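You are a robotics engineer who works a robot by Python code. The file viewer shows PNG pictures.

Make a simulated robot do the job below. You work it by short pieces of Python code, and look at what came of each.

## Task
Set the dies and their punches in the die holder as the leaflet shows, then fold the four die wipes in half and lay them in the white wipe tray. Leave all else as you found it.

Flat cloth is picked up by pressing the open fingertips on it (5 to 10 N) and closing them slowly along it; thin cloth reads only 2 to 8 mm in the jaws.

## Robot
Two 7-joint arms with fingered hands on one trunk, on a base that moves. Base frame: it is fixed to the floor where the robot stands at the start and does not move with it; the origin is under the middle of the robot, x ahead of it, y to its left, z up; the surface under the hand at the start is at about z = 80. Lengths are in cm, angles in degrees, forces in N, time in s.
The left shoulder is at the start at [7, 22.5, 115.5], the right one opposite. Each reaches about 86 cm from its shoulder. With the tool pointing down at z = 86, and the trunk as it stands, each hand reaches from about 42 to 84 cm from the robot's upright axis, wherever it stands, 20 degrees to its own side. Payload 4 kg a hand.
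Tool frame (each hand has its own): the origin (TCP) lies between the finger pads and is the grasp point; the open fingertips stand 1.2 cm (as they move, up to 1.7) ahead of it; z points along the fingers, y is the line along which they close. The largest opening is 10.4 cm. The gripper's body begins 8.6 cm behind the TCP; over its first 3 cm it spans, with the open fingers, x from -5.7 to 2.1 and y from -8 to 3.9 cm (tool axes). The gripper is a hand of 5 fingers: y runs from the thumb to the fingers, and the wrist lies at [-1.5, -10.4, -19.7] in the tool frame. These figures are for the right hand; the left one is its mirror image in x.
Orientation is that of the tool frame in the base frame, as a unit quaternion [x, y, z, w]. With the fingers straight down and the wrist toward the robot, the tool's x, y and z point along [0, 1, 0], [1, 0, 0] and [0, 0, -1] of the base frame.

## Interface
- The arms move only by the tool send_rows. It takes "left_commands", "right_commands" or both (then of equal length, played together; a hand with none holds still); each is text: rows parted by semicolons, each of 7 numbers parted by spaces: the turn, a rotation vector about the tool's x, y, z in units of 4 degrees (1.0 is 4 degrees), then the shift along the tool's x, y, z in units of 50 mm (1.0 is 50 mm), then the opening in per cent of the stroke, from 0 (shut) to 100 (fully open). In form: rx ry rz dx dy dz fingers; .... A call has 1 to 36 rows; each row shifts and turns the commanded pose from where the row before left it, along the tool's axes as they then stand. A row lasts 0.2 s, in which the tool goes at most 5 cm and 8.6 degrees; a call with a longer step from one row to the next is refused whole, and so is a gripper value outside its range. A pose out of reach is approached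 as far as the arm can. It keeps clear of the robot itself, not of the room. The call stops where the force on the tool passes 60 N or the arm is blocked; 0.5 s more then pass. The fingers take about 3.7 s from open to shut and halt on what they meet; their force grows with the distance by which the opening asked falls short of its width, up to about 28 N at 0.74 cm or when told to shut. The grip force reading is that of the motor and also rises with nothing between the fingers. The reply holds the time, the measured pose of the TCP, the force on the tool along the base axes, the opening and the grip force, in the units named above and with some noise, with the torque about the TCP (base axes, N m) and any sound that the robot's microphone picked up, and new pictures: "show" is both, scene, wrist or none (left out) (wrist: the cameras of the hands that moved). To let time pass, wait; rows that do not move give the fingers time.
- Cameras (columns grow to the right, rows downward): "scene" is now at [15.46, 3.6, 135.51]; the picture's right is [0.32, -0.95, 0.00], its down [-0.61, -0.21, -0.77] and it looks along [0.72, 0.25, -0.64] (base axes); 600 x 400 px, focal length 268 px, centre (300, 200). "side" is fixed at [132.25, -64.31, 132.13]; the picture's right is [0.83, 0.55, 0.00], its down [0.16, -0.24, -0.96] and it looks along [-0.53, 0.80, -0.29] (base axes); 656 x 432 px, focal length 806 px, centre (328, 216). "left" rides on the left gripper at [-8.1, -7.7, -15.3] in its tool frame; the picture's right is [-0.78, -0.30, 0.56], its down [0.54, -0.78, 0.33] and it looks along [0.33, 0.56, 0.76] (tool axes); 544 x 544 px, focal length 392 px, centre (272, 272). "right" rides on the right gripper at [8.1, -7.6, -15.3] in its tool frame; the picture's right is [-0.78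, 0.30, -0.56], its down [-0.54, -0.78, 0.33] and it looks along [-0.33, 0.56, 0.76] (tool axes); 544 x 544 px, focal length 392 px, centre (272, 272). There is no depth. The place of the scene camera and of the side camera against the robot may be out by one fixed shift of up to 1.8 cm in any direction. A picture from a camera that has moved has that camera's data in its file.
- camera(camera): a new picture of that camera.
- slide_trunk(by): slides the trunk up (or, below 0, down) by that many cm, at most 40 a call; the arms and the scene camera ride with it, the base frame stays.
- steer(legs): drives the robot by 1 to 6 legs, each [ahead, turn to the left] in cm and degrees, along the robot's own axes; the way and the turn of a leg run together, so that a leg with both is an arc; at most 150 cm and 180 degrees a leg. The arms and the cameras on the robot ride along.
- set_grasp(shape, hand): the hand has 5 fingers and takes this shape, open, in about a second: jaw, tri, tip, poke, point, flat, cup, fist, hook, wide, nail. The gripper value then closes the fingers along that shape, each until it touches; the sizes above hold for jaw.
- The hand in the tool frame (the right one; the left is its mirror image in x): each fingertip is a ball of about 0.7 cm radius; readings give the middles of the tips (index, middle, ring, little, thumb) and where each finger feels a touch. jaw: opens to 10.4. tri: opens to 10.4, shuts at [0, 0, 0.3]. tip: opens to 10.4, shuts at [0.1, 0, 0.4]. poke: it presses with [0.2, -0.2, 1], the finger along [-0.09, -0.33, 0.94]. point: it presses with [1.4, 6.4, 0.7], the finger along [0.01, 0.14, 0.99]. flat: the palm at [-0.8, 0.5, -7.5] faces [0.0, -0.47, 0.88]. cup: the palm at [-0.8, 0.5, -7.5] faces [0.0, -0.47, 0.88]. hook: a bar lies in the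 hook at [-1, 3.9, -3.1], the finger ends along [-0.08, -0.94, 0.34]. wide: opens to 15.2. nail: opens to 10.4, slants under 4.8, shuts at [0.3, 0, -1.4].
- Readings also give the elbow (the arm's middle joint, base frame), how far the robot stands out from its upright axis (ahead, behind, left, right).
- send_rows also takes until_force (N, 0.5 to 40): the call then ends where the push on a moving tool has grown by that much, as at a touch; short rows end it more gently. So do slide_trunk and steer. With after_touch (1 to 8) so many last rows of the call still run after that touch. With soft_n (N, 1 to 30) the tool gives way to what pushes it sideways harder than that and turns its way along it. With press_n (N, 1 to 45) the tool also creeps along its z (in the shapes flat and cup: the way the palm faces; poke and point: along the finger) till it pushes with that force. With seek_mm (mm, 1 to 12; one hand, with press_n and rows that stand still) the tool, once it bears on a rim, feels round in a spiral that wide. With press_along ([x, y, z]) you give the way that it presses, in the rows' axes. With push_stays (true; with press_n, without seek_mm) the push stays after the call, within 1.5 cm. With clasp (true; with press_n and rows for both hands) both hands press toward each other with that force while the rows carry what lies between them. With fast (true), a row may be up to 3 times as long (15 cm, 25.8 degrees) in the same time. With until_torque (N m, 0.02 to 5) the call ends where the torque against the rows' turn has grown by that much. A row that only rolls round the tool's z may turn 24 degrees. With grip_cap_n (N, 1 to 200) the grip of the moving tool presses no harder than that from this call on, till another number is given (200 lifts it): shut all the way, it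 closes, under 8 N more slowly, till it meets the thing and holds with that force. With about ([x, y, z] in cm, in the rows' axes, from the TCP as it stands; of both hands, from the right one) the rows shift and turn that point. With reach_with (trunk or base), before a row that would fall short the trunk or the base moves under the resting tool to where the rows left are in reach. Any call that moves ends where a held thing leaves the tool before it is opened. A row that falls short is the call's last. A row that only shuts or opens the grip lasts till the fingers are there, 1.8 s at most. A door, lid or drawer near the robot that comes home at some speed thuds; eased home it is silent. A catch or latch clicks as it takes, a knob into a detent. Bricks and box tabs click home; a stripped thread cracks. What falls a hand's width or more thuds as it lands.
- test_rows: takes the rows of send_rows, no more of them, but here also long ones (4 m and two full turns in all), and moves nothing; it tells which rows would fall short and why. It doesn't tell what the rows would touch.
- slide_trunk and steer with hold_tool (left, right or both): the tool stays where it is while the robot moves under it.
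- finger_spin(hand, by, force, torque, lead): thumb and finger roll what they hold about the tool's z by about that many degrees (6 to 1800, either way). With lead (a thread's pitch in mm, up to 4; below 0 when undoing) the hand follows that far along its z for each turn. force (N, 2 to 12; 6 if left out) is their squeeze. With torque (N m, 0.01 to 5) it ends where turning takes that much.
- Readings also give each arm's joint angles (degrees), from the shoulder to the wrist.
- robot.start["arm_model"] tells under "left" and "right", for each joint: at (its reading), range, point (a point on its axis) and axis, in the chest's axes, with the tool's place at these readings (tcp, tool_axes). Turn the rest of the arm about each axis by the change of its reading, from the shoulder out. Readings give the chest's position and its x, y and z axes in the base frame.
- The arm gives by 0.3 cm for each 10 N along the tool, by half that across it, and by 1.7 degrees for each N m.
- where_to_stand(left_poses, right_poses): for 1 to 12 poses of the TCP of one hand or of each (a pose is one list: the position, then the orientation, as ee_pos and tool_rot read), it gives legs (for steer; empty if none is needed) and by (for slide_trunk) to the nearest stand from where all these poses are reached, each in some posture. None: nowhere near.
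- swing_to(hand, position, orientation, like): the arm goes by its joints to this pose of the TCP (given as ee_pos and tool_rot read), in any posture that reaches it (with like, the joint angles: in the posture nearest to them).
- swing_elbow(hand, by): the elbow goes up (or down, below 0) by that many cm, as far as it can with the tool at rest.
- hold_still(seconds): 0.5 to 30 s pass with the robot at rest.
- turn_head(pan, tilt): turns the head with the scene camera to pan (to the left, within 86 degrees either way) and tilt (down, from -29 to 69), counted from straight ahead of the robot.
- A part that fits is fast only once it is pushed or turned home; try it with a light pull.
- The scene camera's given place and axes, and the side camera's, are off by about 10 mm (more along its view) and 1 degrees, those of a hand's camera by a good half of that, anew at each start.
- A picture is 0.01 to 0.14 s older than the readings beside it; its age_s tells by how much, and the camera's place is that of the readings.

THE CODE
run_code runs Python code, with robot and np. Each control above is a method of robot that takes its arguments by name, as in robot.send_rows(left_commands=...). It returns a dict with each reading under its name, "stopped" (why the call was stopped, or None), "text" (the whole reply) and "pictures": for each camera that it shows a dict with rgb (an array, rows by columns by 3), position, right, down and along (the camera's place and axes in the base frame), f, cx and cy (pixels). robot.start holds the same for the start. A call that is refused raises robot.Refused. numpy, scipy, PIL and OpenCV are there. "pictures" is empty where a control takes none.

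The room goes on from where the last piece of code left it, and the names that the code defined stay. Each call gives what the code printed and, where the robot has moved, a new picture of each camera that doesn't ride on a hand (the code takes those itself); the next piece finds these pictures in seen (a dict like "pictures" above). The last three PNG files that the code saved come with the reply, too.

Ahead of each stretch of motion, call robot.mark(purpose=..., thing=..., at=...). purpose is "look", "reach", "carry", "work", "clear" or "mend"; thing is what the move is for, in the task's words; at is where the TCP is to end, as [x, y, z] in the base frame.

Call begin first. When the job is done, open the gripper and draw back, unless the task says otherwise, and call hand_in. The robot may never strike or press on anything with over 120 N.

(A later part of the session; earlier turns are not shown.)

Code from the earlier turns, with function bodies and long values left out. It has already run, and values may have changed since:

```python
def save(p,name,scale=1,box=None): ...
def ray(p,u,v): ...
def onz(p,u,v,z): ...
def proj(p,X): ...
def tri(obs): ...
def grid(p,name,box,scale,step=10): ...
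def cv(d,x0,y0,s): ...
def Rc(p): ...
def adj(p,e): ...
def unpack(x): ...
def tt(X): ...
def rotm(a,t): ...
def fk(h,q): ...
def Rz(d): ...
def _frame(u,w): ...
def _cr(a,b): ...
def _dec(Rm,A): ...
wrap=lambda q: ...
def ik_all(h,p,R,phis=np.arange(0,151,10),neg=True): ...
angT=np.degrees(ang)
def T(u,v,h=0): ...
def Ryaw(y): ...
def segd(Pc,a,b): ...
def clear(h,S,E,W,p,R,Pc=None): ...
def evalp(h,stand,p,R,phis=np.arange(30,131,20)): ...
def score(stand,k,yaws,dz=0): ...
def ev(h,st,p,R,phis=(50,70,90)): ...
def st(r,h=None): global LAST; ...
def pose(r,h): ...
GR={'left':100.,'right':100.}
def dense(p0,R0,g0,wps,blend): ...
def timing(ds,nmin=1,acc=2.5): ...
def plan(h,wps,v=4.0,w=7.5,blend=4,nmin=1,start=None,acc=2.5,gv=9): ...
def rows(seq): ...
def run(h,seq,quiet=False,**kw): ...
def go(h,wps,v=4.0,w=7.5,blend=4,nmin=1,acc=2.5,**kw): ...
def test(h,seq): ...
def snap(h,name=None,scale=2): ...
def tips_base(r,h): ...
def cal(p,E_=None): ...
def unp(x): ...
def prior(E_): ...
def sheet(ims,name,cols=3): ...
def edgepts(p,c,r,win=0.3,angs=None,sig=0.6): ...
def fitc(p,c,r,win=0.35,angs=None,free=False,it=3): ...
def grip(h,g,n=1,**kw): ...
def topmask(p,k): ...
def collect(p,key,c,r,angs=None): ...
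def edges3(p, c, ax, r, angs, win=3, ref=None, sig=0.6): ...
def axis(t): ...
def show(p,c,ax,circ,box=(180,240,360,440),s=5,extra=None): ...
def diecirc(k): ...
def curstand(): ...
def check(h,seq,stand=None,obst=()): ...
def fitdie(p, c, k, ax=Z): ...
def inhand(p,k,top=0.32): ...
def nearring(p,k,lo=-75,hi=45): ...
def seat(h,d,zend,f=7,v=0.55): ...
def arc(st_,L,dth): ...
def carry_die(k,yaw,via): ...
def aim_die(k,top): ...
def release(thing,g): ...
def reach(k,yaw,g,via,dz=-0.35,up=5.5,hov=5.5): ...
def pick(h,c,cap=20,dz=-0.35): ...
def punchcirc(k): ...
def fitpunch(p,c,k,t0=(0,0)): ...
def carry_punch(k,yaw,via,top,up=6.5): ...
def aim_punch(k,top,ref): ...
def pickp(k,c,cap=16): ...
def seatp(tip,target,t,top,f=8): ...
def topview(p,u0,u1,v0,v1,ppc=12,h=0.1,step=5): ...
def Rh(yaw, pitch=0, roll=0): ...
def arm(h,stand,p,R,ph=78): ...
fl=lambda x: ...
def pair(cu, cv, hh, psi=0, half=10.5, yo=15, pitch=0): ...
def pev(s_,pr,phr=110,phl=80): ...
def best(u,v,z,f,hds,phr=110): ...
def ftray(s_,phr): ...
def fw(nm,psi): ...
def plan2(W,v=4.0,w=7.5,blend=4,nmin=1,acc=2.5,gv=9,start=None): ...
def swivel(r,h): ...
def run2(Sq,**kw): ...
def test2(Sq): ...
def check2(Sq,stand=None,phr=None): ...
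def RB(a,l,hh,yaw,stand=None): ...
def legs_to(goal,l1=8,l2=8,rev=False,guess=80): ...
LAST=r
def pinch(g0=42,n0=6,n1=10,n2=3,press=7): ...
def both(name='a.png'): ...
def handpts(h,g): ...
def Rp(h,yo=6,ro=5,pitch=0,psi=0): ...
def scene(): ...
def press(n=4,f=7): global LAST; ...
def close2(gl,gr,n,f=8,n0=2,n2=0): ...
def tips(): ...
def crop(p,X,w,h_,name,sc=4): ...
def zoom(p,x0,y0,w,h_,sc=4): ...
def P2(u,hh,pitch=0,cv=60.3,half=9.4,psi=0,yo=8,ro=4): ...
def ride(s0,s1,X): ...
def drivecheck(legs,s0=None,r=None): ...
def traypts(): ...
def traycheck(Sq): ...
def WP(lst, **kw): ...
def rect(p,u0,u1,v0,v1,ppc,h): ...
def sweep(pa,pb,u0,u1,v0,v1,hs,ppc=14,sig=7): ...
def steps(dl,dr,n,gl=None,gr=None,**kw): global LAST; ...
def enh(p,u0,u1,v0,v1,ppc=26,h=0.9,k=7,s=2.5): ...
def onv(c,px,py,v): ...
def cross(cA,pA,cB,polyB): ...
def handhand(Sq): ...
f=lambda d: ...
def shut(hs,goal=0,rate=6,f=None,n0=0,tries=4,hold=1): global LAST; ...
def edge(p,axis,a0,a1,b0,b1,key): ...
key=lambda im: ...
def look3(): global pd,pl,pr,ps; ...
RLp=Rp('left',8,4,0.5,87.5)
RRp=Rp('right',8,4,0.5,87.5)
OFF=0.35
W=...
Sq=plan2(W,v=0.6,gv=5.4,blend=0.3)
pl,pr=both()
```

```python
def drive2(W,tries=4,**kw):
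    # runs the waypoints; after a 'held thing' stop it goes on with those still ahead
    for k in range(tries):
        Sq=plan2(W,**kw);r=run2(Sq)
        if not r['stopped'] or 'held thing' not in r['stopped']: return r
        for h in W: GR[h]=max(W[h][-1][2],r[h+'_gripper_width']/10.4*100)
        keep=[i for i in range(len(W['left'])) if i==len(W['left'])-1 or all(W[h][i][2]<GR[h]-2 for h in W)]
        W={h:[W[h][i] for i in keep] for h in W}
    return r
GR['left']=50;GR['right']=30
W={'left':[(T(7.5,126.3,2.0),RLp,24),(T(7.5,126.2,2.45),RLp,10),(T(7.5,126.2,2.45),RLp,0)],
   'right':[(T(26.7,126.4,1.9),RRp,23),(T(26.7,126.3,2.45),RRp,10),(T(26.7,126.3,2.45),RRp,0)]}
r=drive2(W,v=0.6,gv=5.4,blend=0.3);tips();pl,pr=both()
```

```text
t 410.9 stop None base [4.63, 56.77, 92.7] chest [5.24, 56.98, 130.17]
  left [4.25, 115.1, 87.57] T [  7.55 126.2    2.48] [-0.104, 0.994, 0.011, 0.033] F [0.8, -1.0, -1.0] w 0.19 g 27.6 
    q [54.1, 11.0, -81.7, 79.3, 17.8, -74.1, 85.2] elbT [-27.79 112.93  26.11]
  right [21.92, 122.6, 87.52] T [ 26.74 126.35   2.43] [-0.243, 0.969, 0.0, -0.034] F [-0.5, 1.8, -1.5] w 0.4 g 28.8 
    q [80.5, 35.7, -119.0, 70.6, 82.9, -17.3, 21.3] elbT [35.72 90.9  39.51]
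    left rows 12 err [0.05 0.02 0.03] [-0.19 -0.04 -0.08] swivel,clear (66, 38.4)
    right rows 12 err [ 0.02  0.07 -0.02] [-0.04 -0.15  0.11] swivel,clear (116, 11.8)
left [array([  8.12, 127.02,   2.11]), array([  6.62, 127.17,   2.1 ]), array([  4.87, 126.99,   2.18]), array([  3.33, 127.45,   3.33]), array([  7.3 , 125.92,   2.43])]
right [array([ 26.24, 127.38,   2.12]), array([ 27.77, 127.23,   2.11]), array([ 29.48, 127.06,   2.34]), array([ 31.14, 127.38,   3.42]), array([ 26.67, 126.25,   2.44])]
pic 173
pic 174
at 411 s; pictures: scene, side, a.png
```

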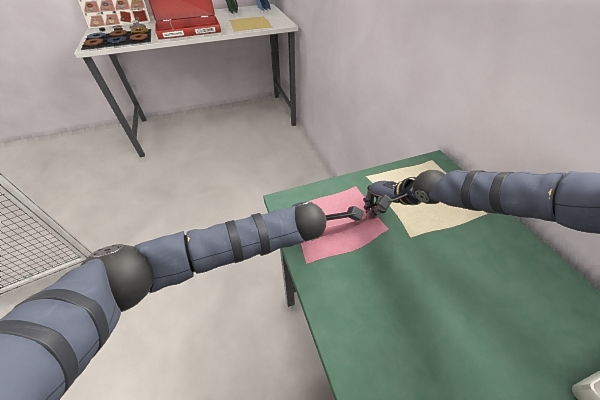

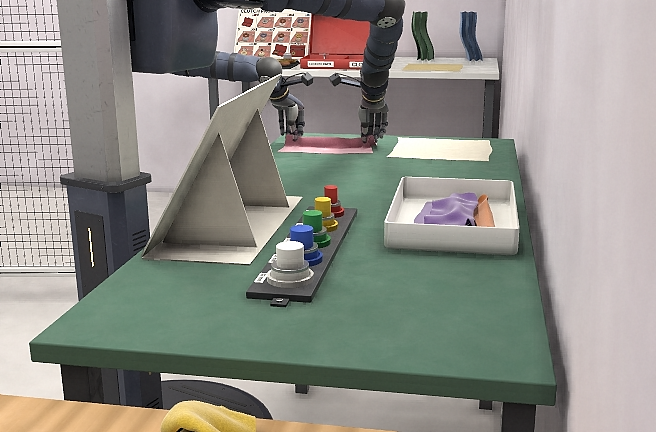

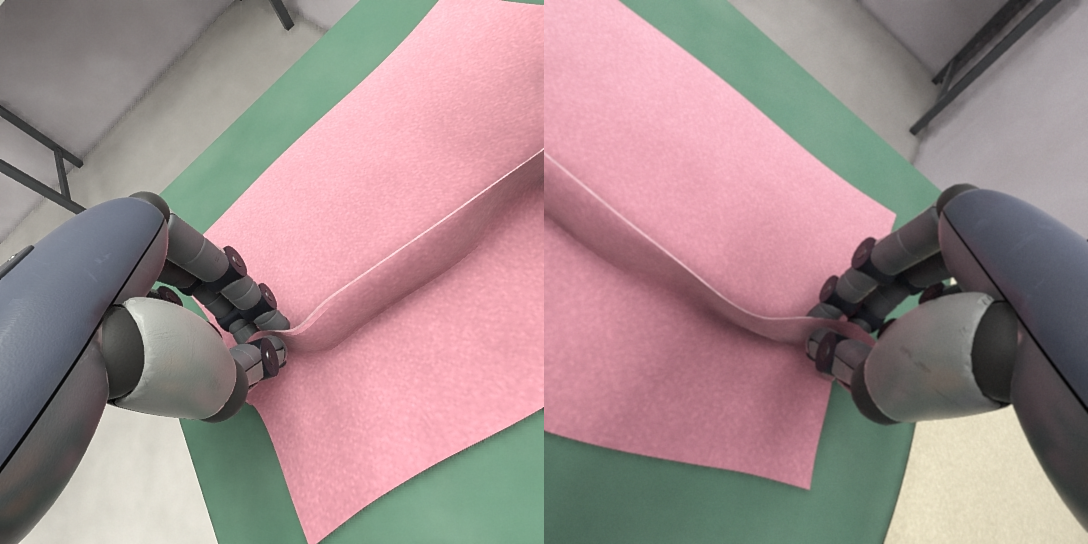

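```python
robot.mark(purpose='carry',thing='pink die wipe',at=[float(x) for x in T(57,51.6,5)])
Sq=plan2(WP([(17.1,10,0,0,126.3,90),(16.8,16.5,0,0,126.3,88),(13.8,23,0,0,126.3,73.4)],half=9.55),v=2.0,w=4,blend=2.5,acc=3);handhand(Sq);check2(Sq);test2(Sq)
print([round(float(np.linalg.norm(a[0]-b[0])),2) for a,b in zip(Sq['left'],Sq['right'])])
run2(Sq);drivecheck([[0,-73.2]])
pl,pr=both();ps=scene();pd=robot.camera(camera='side')['pictures']['side'];pd['cam']='side'
sheet([crop(ps,T(14,126,14),130,130,None,5),crop(pd,T(14,126,14),130,130,None,5)],'b.png',2)
print(proj(cal(ps),T(14,126,14)),proj(cal(pd),T(14,126,14)))
```

```text
hand-hand 1.0
left phi 66 reach max 51.8 margin 26 arm clear 38.0 hand clear (36.7, 0)
right phi 116 reach max 54.6 margin 21 arm clear 11.8 hand clear (35.9, 14)
hand-hand 1.0 rows 14
every row is in reach
[19.2, 19.19, 19.18, 19.16, 19.13, 19.11, 19.1, 19.1, 19.09, 19.03, 18.96, 18.95, 19.01, 19.07, 19.1]
t 414.5 stop None base [4.63, 56.77, 92.7] chest [5.25, 56.99, 130.2]
  left [0.46, 116.55, 108.11] T [  4.6  128.99  23.02] [0.019, 0.999, 0.007, 0.034] F [0.5, 1.7, -1.8] w 0.19 g 28.6 
    q [69.9, 21.6, -68.6, 96.5, 40.3, -84.0, 62.7] elbT [-32.52 117.7   35.01]
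  right [19.53, 118.56, 108.11] T [ 22.99 123.54  23.02] [-0.119, 0.992, 0.002, -0.037] F [0.3, 1.5, -2.0] w 0.06 g 27.8 
    q [106.5, 44.8, -117.2, 100.9, 68.4, -44.9, 59.2] elbT [38.47 86.3  51.31]
    left rows 14 err [-0.03 -0.05  0.02] [ 0.32  0.07 -0.1 ] swivel,clear (67, 47.8)
    right rows 14 err [ 0.05 -0.02  0.02] [ 0.12  0.26 -0.26] swivel,clear (109, 14.3)
end stand [-13.8  72.1  -2.8 130.2]
left arm 18.4 hand 19.7 max u 49.3 end [45.94 70.96 23.02]
right arm 14.3 hand 19.9 max u 52.2 end [46.04 51.78 23.02]
pic 175
pic 176
[334.92 197.47] [318.06  96.89]
at 415 s; pictures: scene, side, a.png, b.png
```

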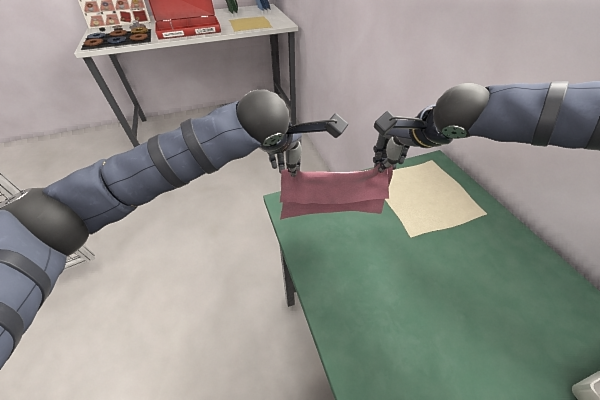

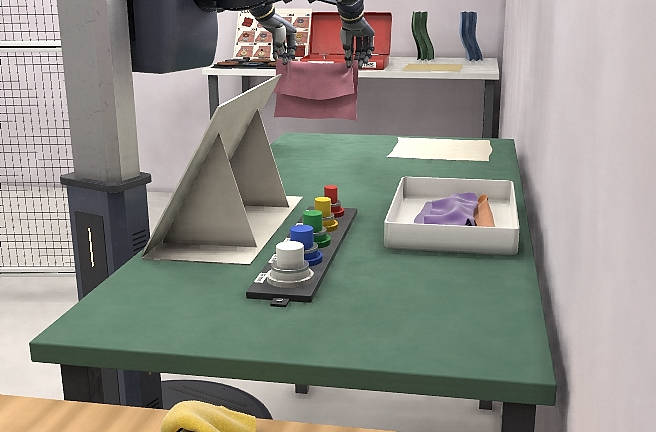

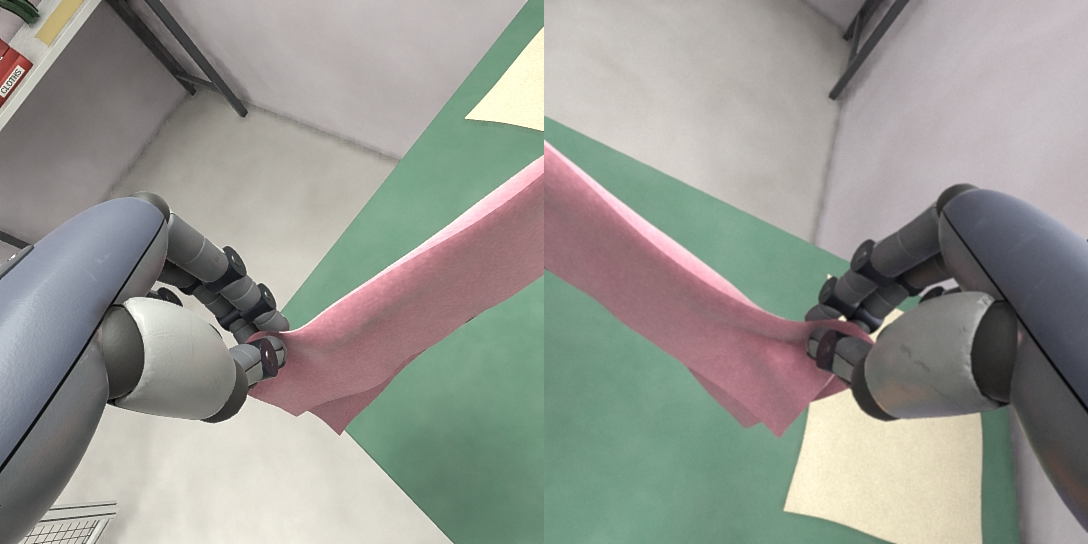

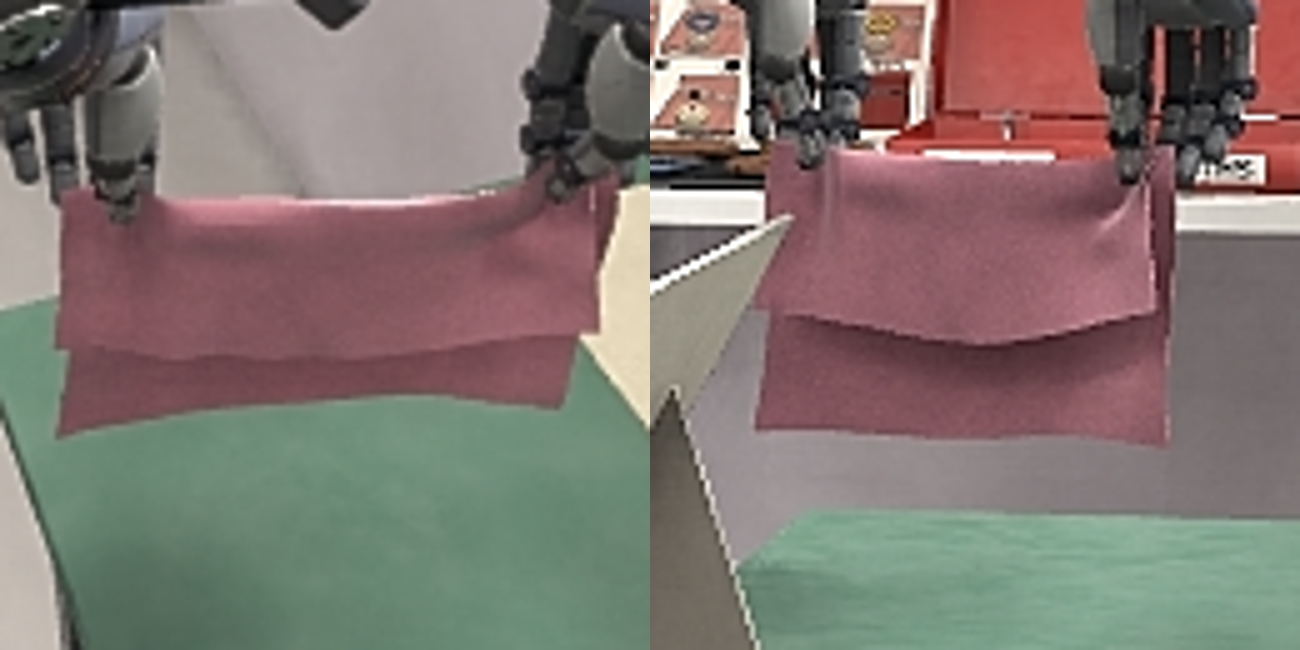

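```python
cs,cd=cal(ps),cal(pd);c0=(pose(LAST,'left')[0]+pose(LAST,'right')[0])/2;Q=Rz(angT+73.4)
for nm,a,b in [('near left',(280,201.6),(274,92.6)),('near right',(389,198.4),(354,93.4)),('far left',(280.2,219.4),(274.2,117)),('far right',(381,214),(356.8,119.8))]:
    X,e=tri([(cs,*a),(cd,*b)]);print(nm,np.round(Q.T@(X-c0),1),e)
r=robot.steer(legs=[[0,-73.0]]);st(r);print(r['text'].split('time_s')[0]);print(curstand(),swivel(r,'right'))
HT=1.5;look3()
```

```text
near left [-1.2 13.1 -8.6] [array([ 0.1, -0.1]), array([-0.1,  0.1])]
near right [ -3.  -12.4  -7. ] [array([ 0., -0.]), array([-0.,  0.])]
far left [ -1.1  13.3 -15.4] [array([ 0.4, -0.4]), array([-0.5,  0.2])]
far right [ -1.8 -12.5 -14.2] [array([ 0.4, -0.4]), array([-0.4,  0.3])]
t 422.2 stop None base [5.66, 57.1, 18.0] chest [5.26, 57.02, 130.2]
  left [61.49, 77.21, 108.04] T [45.9  69.26 22.95] [0.622, 0.782, -0.016, 0.032] F [0.9, -2.3, -0.6] w 0.13 g 28.3 
    q [69.8, 21.6, -68.6, 96.5, 40.2, -84.0, 62.7] elbT [ 25.34 102.14  34.91]
  right [68.41, 59.32, 108.05] T [45.43 50.09 22.96] [0.508, 0.86, 0.024, -0.028] F [2.2, -1.0, -1.7] w 0.04 g 27.9 
    q [106.4, 44.8, -117.1, 100.8, 68.4, -44.9, 59.1] elbT [13.52 25.4  51.21]

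(np.float64(-13.77820050374867), np.float64(72.16497809493208), np.float64(-4.43323059092231), 130.2) (109, 16.8)
pic 177
pic 178
at 423 s; pictures: scene, side, a.png, b.png, c.png
```

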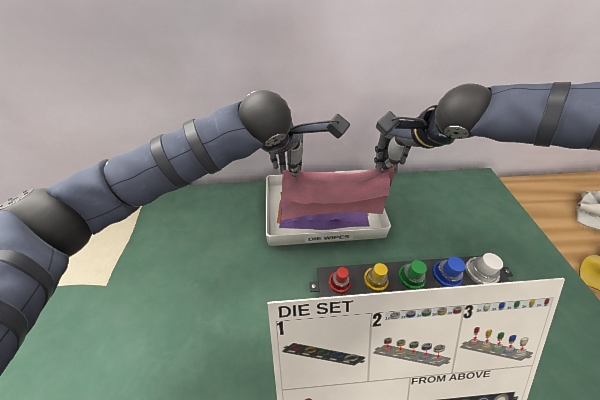

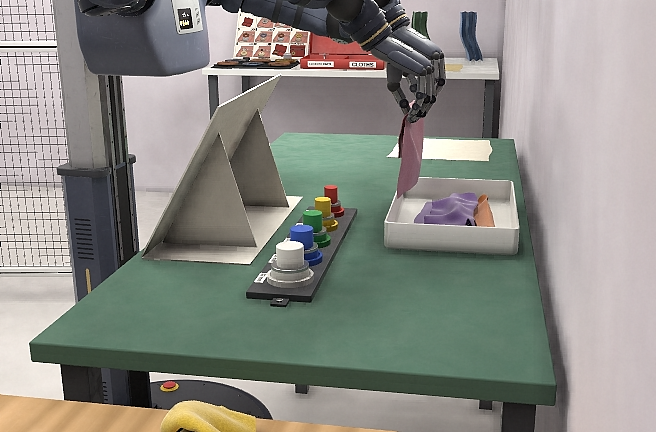

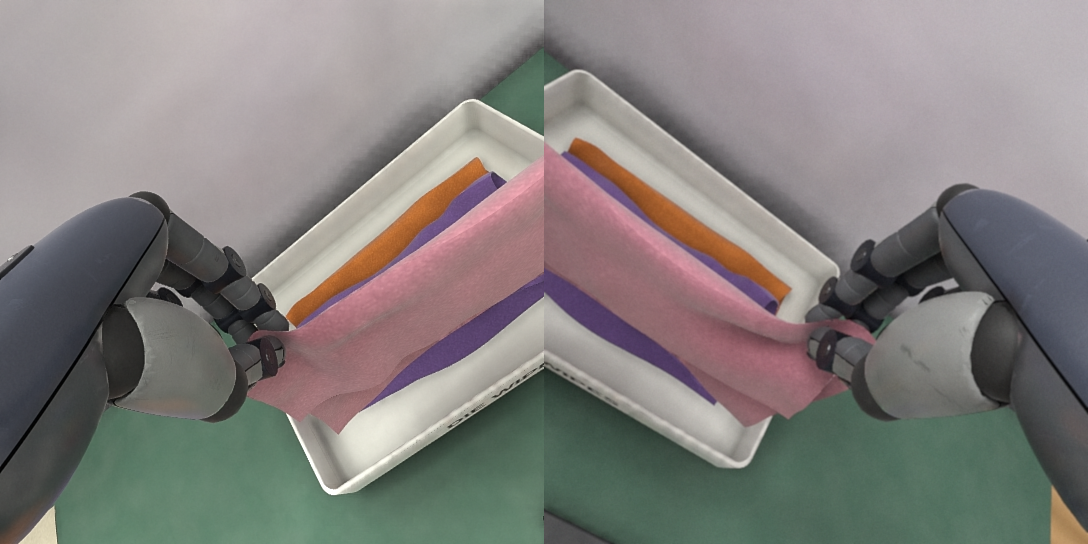

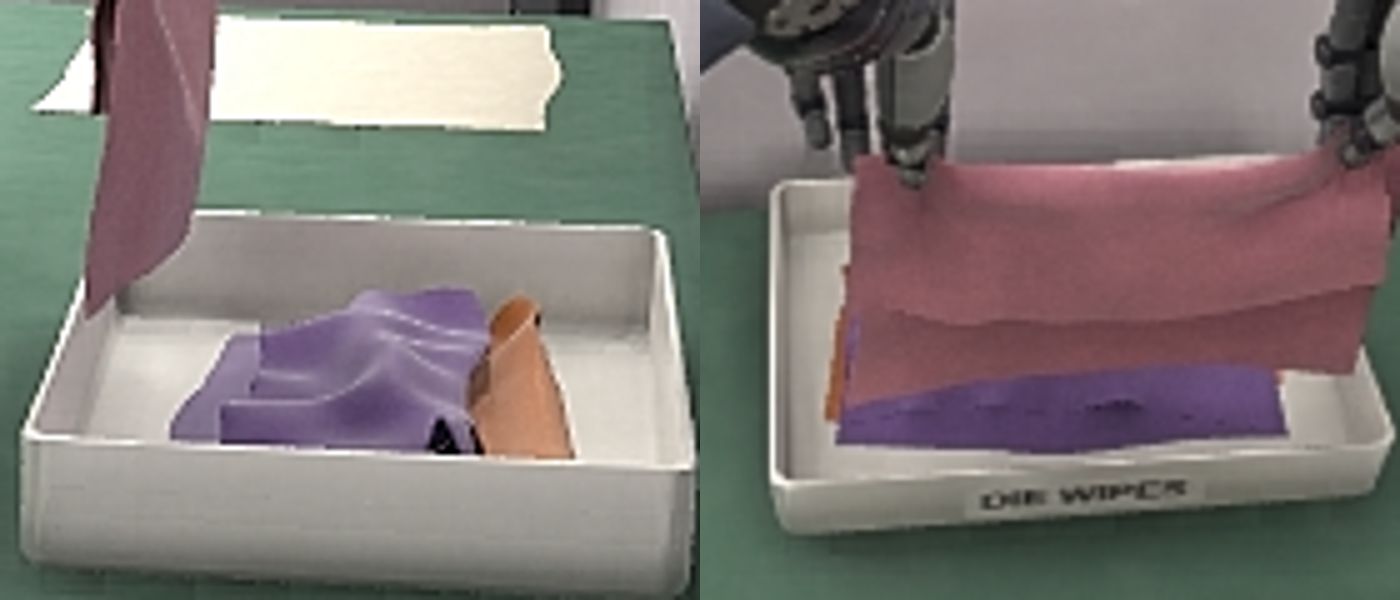

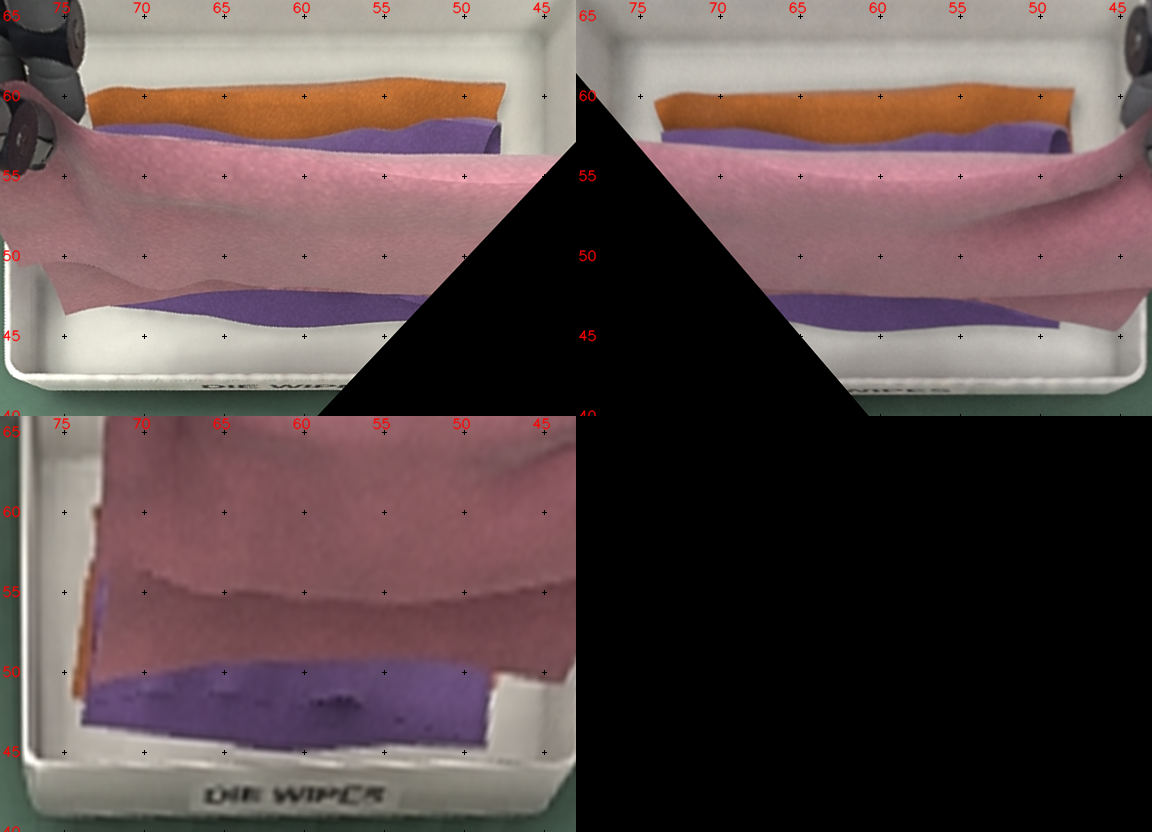

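```python
def WL(lst,cv=60.7,half=9.55,du=0,dh=0):
    # lst: (u,h,pitch,grip,du_right,dh_right)
    W={'left':[],'right':[]}
    for u,hh,pt,g,a,b in lst:
        hs=np.sqrt(max((2*half)**2-a*a-b*b,1))/2
        W['left'].append((T(u,cv+hs,hh),Rp('left',8,4,pt),g));W['right'].append((T(u+a,cv-hs,hh+b),Rp('right',8,4,pt),g))
    return W
Sq=plan2(WL([(49.3,19,0,0,0,-1),(50.8,17.2,0,0,0,-1),(56,13.0,2,0,0,-1),(51.2,13.0,0,0,0,-1)],half=9.57),v=1.4,blend=0.8,acc=3);handhand(Sq);check2(Sq);traycheck(Sq)
run2(Sq);HT=2.2;look3()
```

```text
hand-hand 1.2
left phi 67 reach max 54.9 margin 31 arm clear 16.5 hand clear (19.8, 0)
right phi 109 reach max 55.0 margin 30 arm clear 11.2 hand clear (19.3, 0)
hand-hand 1.2 rows 17
left tray clear (7.7, 14)
right tray clear (6.6, 13)
t 426.3 stop None base [5.66, 57.1, 18.0] chest [5.25, 56.95, 130.2]
  left [66.01, 80.22, 98.1] T [51.22 70.31 13.01] [0.611, 0.791, -0.017, 0.029] F [1.4, -1.3, 1.2] w 0.13 g 28.7 
    q [63.3, 18.8, -71.7, 79.7, 34.7, -68.9, 58.3] elbT [ 24.19 100.67  31.41]
  right [73.32, 62.55, 97.08] T [51.2  51.19 11.99] [0.496, 0.868, 0.022, -0.028] F [3.0, -0.4, -1.6] w 0.04 g 27.5 
    q [91.9, 33.5, -118.4, 80.3, 65.6, -32.7, 55.8] elbT [18.61 30.34 45.11]
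    left rows 17 err [0.   0.06 0.01] [0.12 0.1  0.1 ] swivel,clear (67, 16.5)
    right rows 17 err [-0.01  0.04 -0.01] [ 0.08  0.   -0.03] swivel,clear (113, 12.1)
pic 179
pic 180
at 427 s; pictures: scene, side, a.png, b.png, c.png
```

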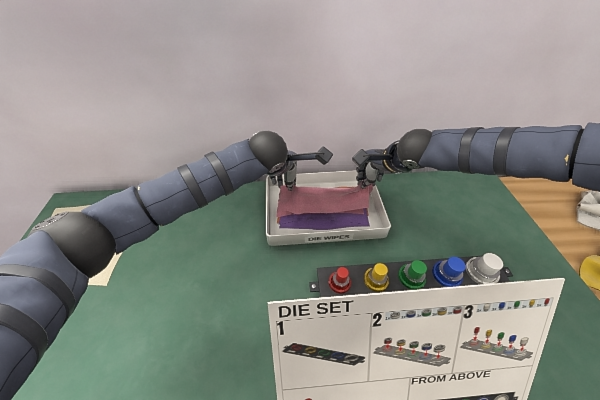

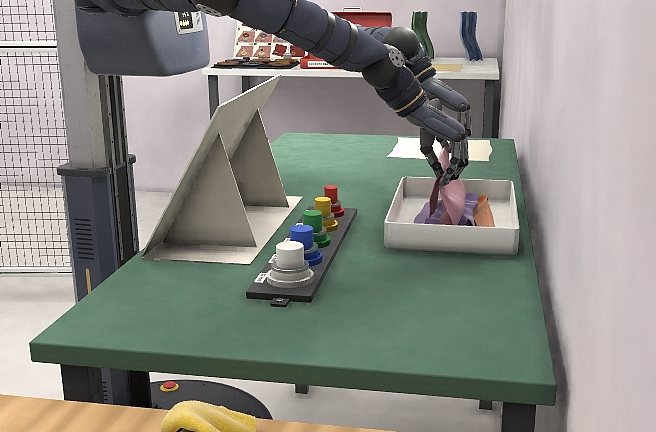

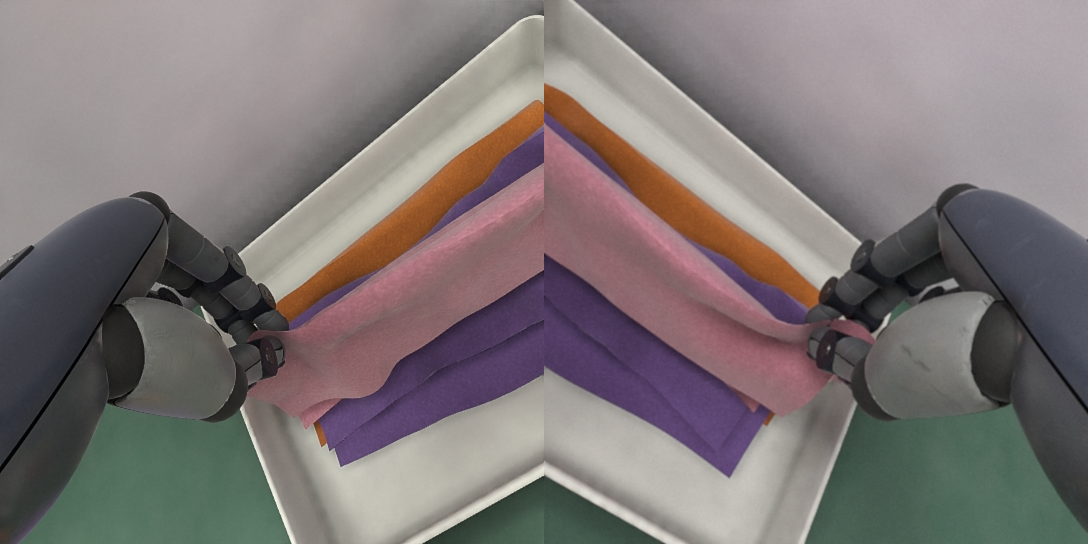

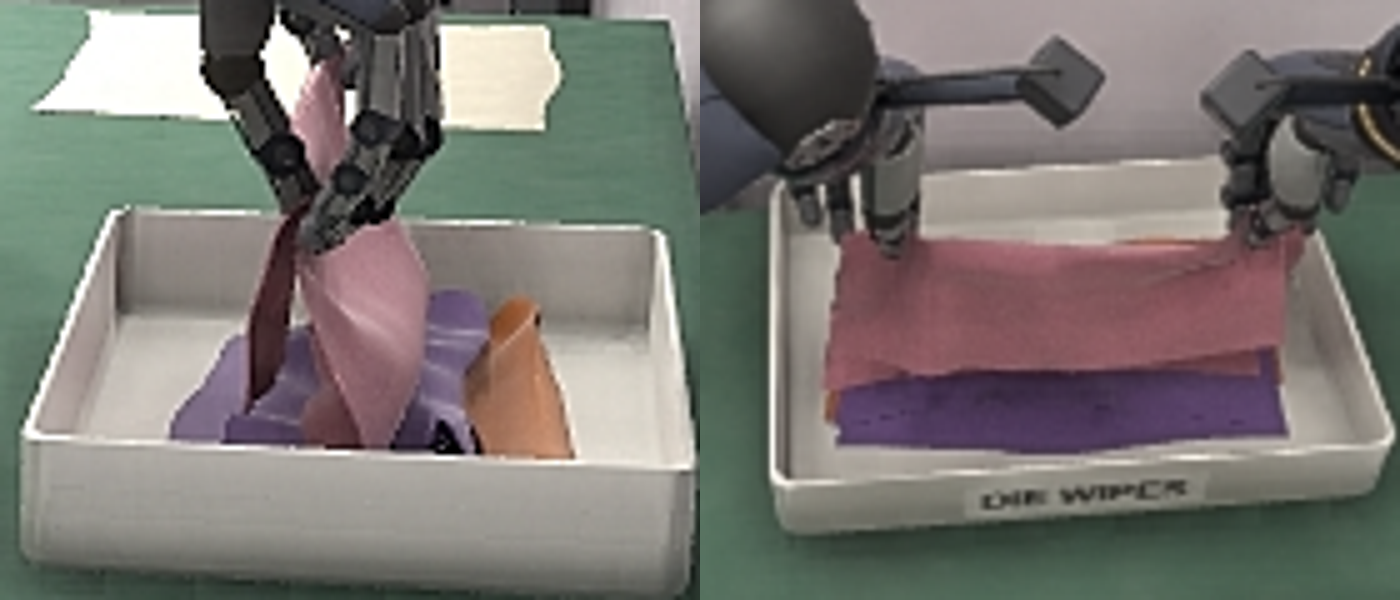

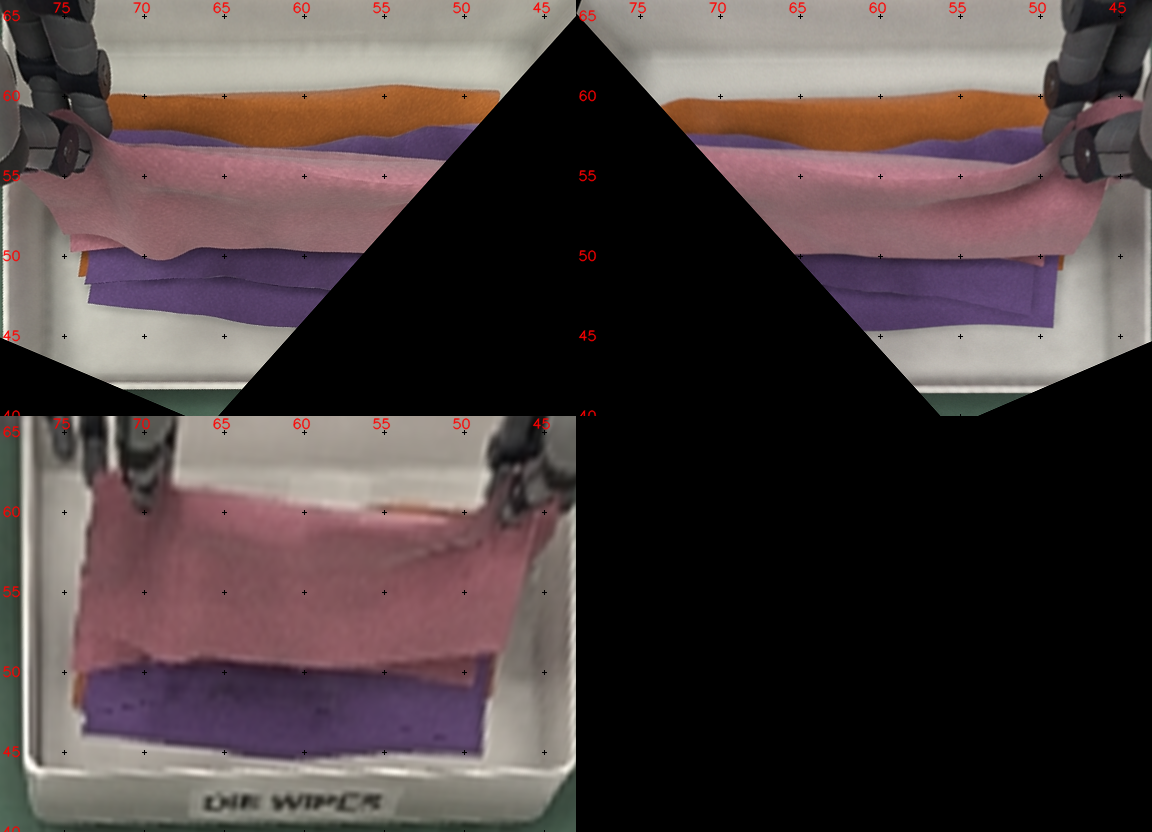

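```python
Sq=plan2(WL([(51.4,11.4,0,0,-0.3,-1.3),(53.9,8.7,3,0,-0.9,-1.1),(56.3,6.5,6,0,-1.4,-0.6),(57.2,5.7,7,0,-1.6,-0.3)],cv=61.4,half=9.55),v=1.1,blend=0.8,acc=3);handhand(Sq);check2(Sq);traycheck(Sq)
run2(Sq);HT=2.5;look3()
```

```text
hand-hand 1.2
left phi 67 reach max 57.4 margin 36 arm clear 15.8 hand clear (20.0, 3)
right phi 113 reach max 56.1 margin 29 arm clear 7.8 hand clear (19.6, 3)
hand-hand 1.2 rows 13
left tray clear (1.8, 12)
right tray clear (2.2, 12)
t 430.3 stop None base [5.66, 57.1, 18.0] chest [5.26, 56.97, 130.2]
  left [71.29, 83.02, 90.8] T [57.17 70.87  5.71] [0.613, 0.787, 0.036, 0.063] F [1.3, -0.4, 0.2] w 0.13 g 27.6 
    q [58.8, 12.9, -72.9, 60.4, 25.0, -49.9, 56.7] elbT [23.34 97.34 28.71]
  right [77.12, 64.83, 90.52] T [55.59 51.84  5.43] [0.492, 0.868, 0.067, 0.008] F [1.6, 0.0, -1.9] w 0.04 g 27.8 
    q [80.2, 26.6, -115.0, 65.1, 51.0, -23.8, 62.2] elbT [20.02 33.76 39.11]
    left rows 13 err [-0.01 -0.05  0.01] [-0.14 -0.25 -0.13] swivel,clear (66, 15.8)
    right rows 13 err [ 0.01 -0.05  0.03] [-0.16  0.32  0.14] swivel,clear (111, 7.5)
pic 181
pic 182
at 431 s; pictures: scene, side, a.png, b.png, c.png
```

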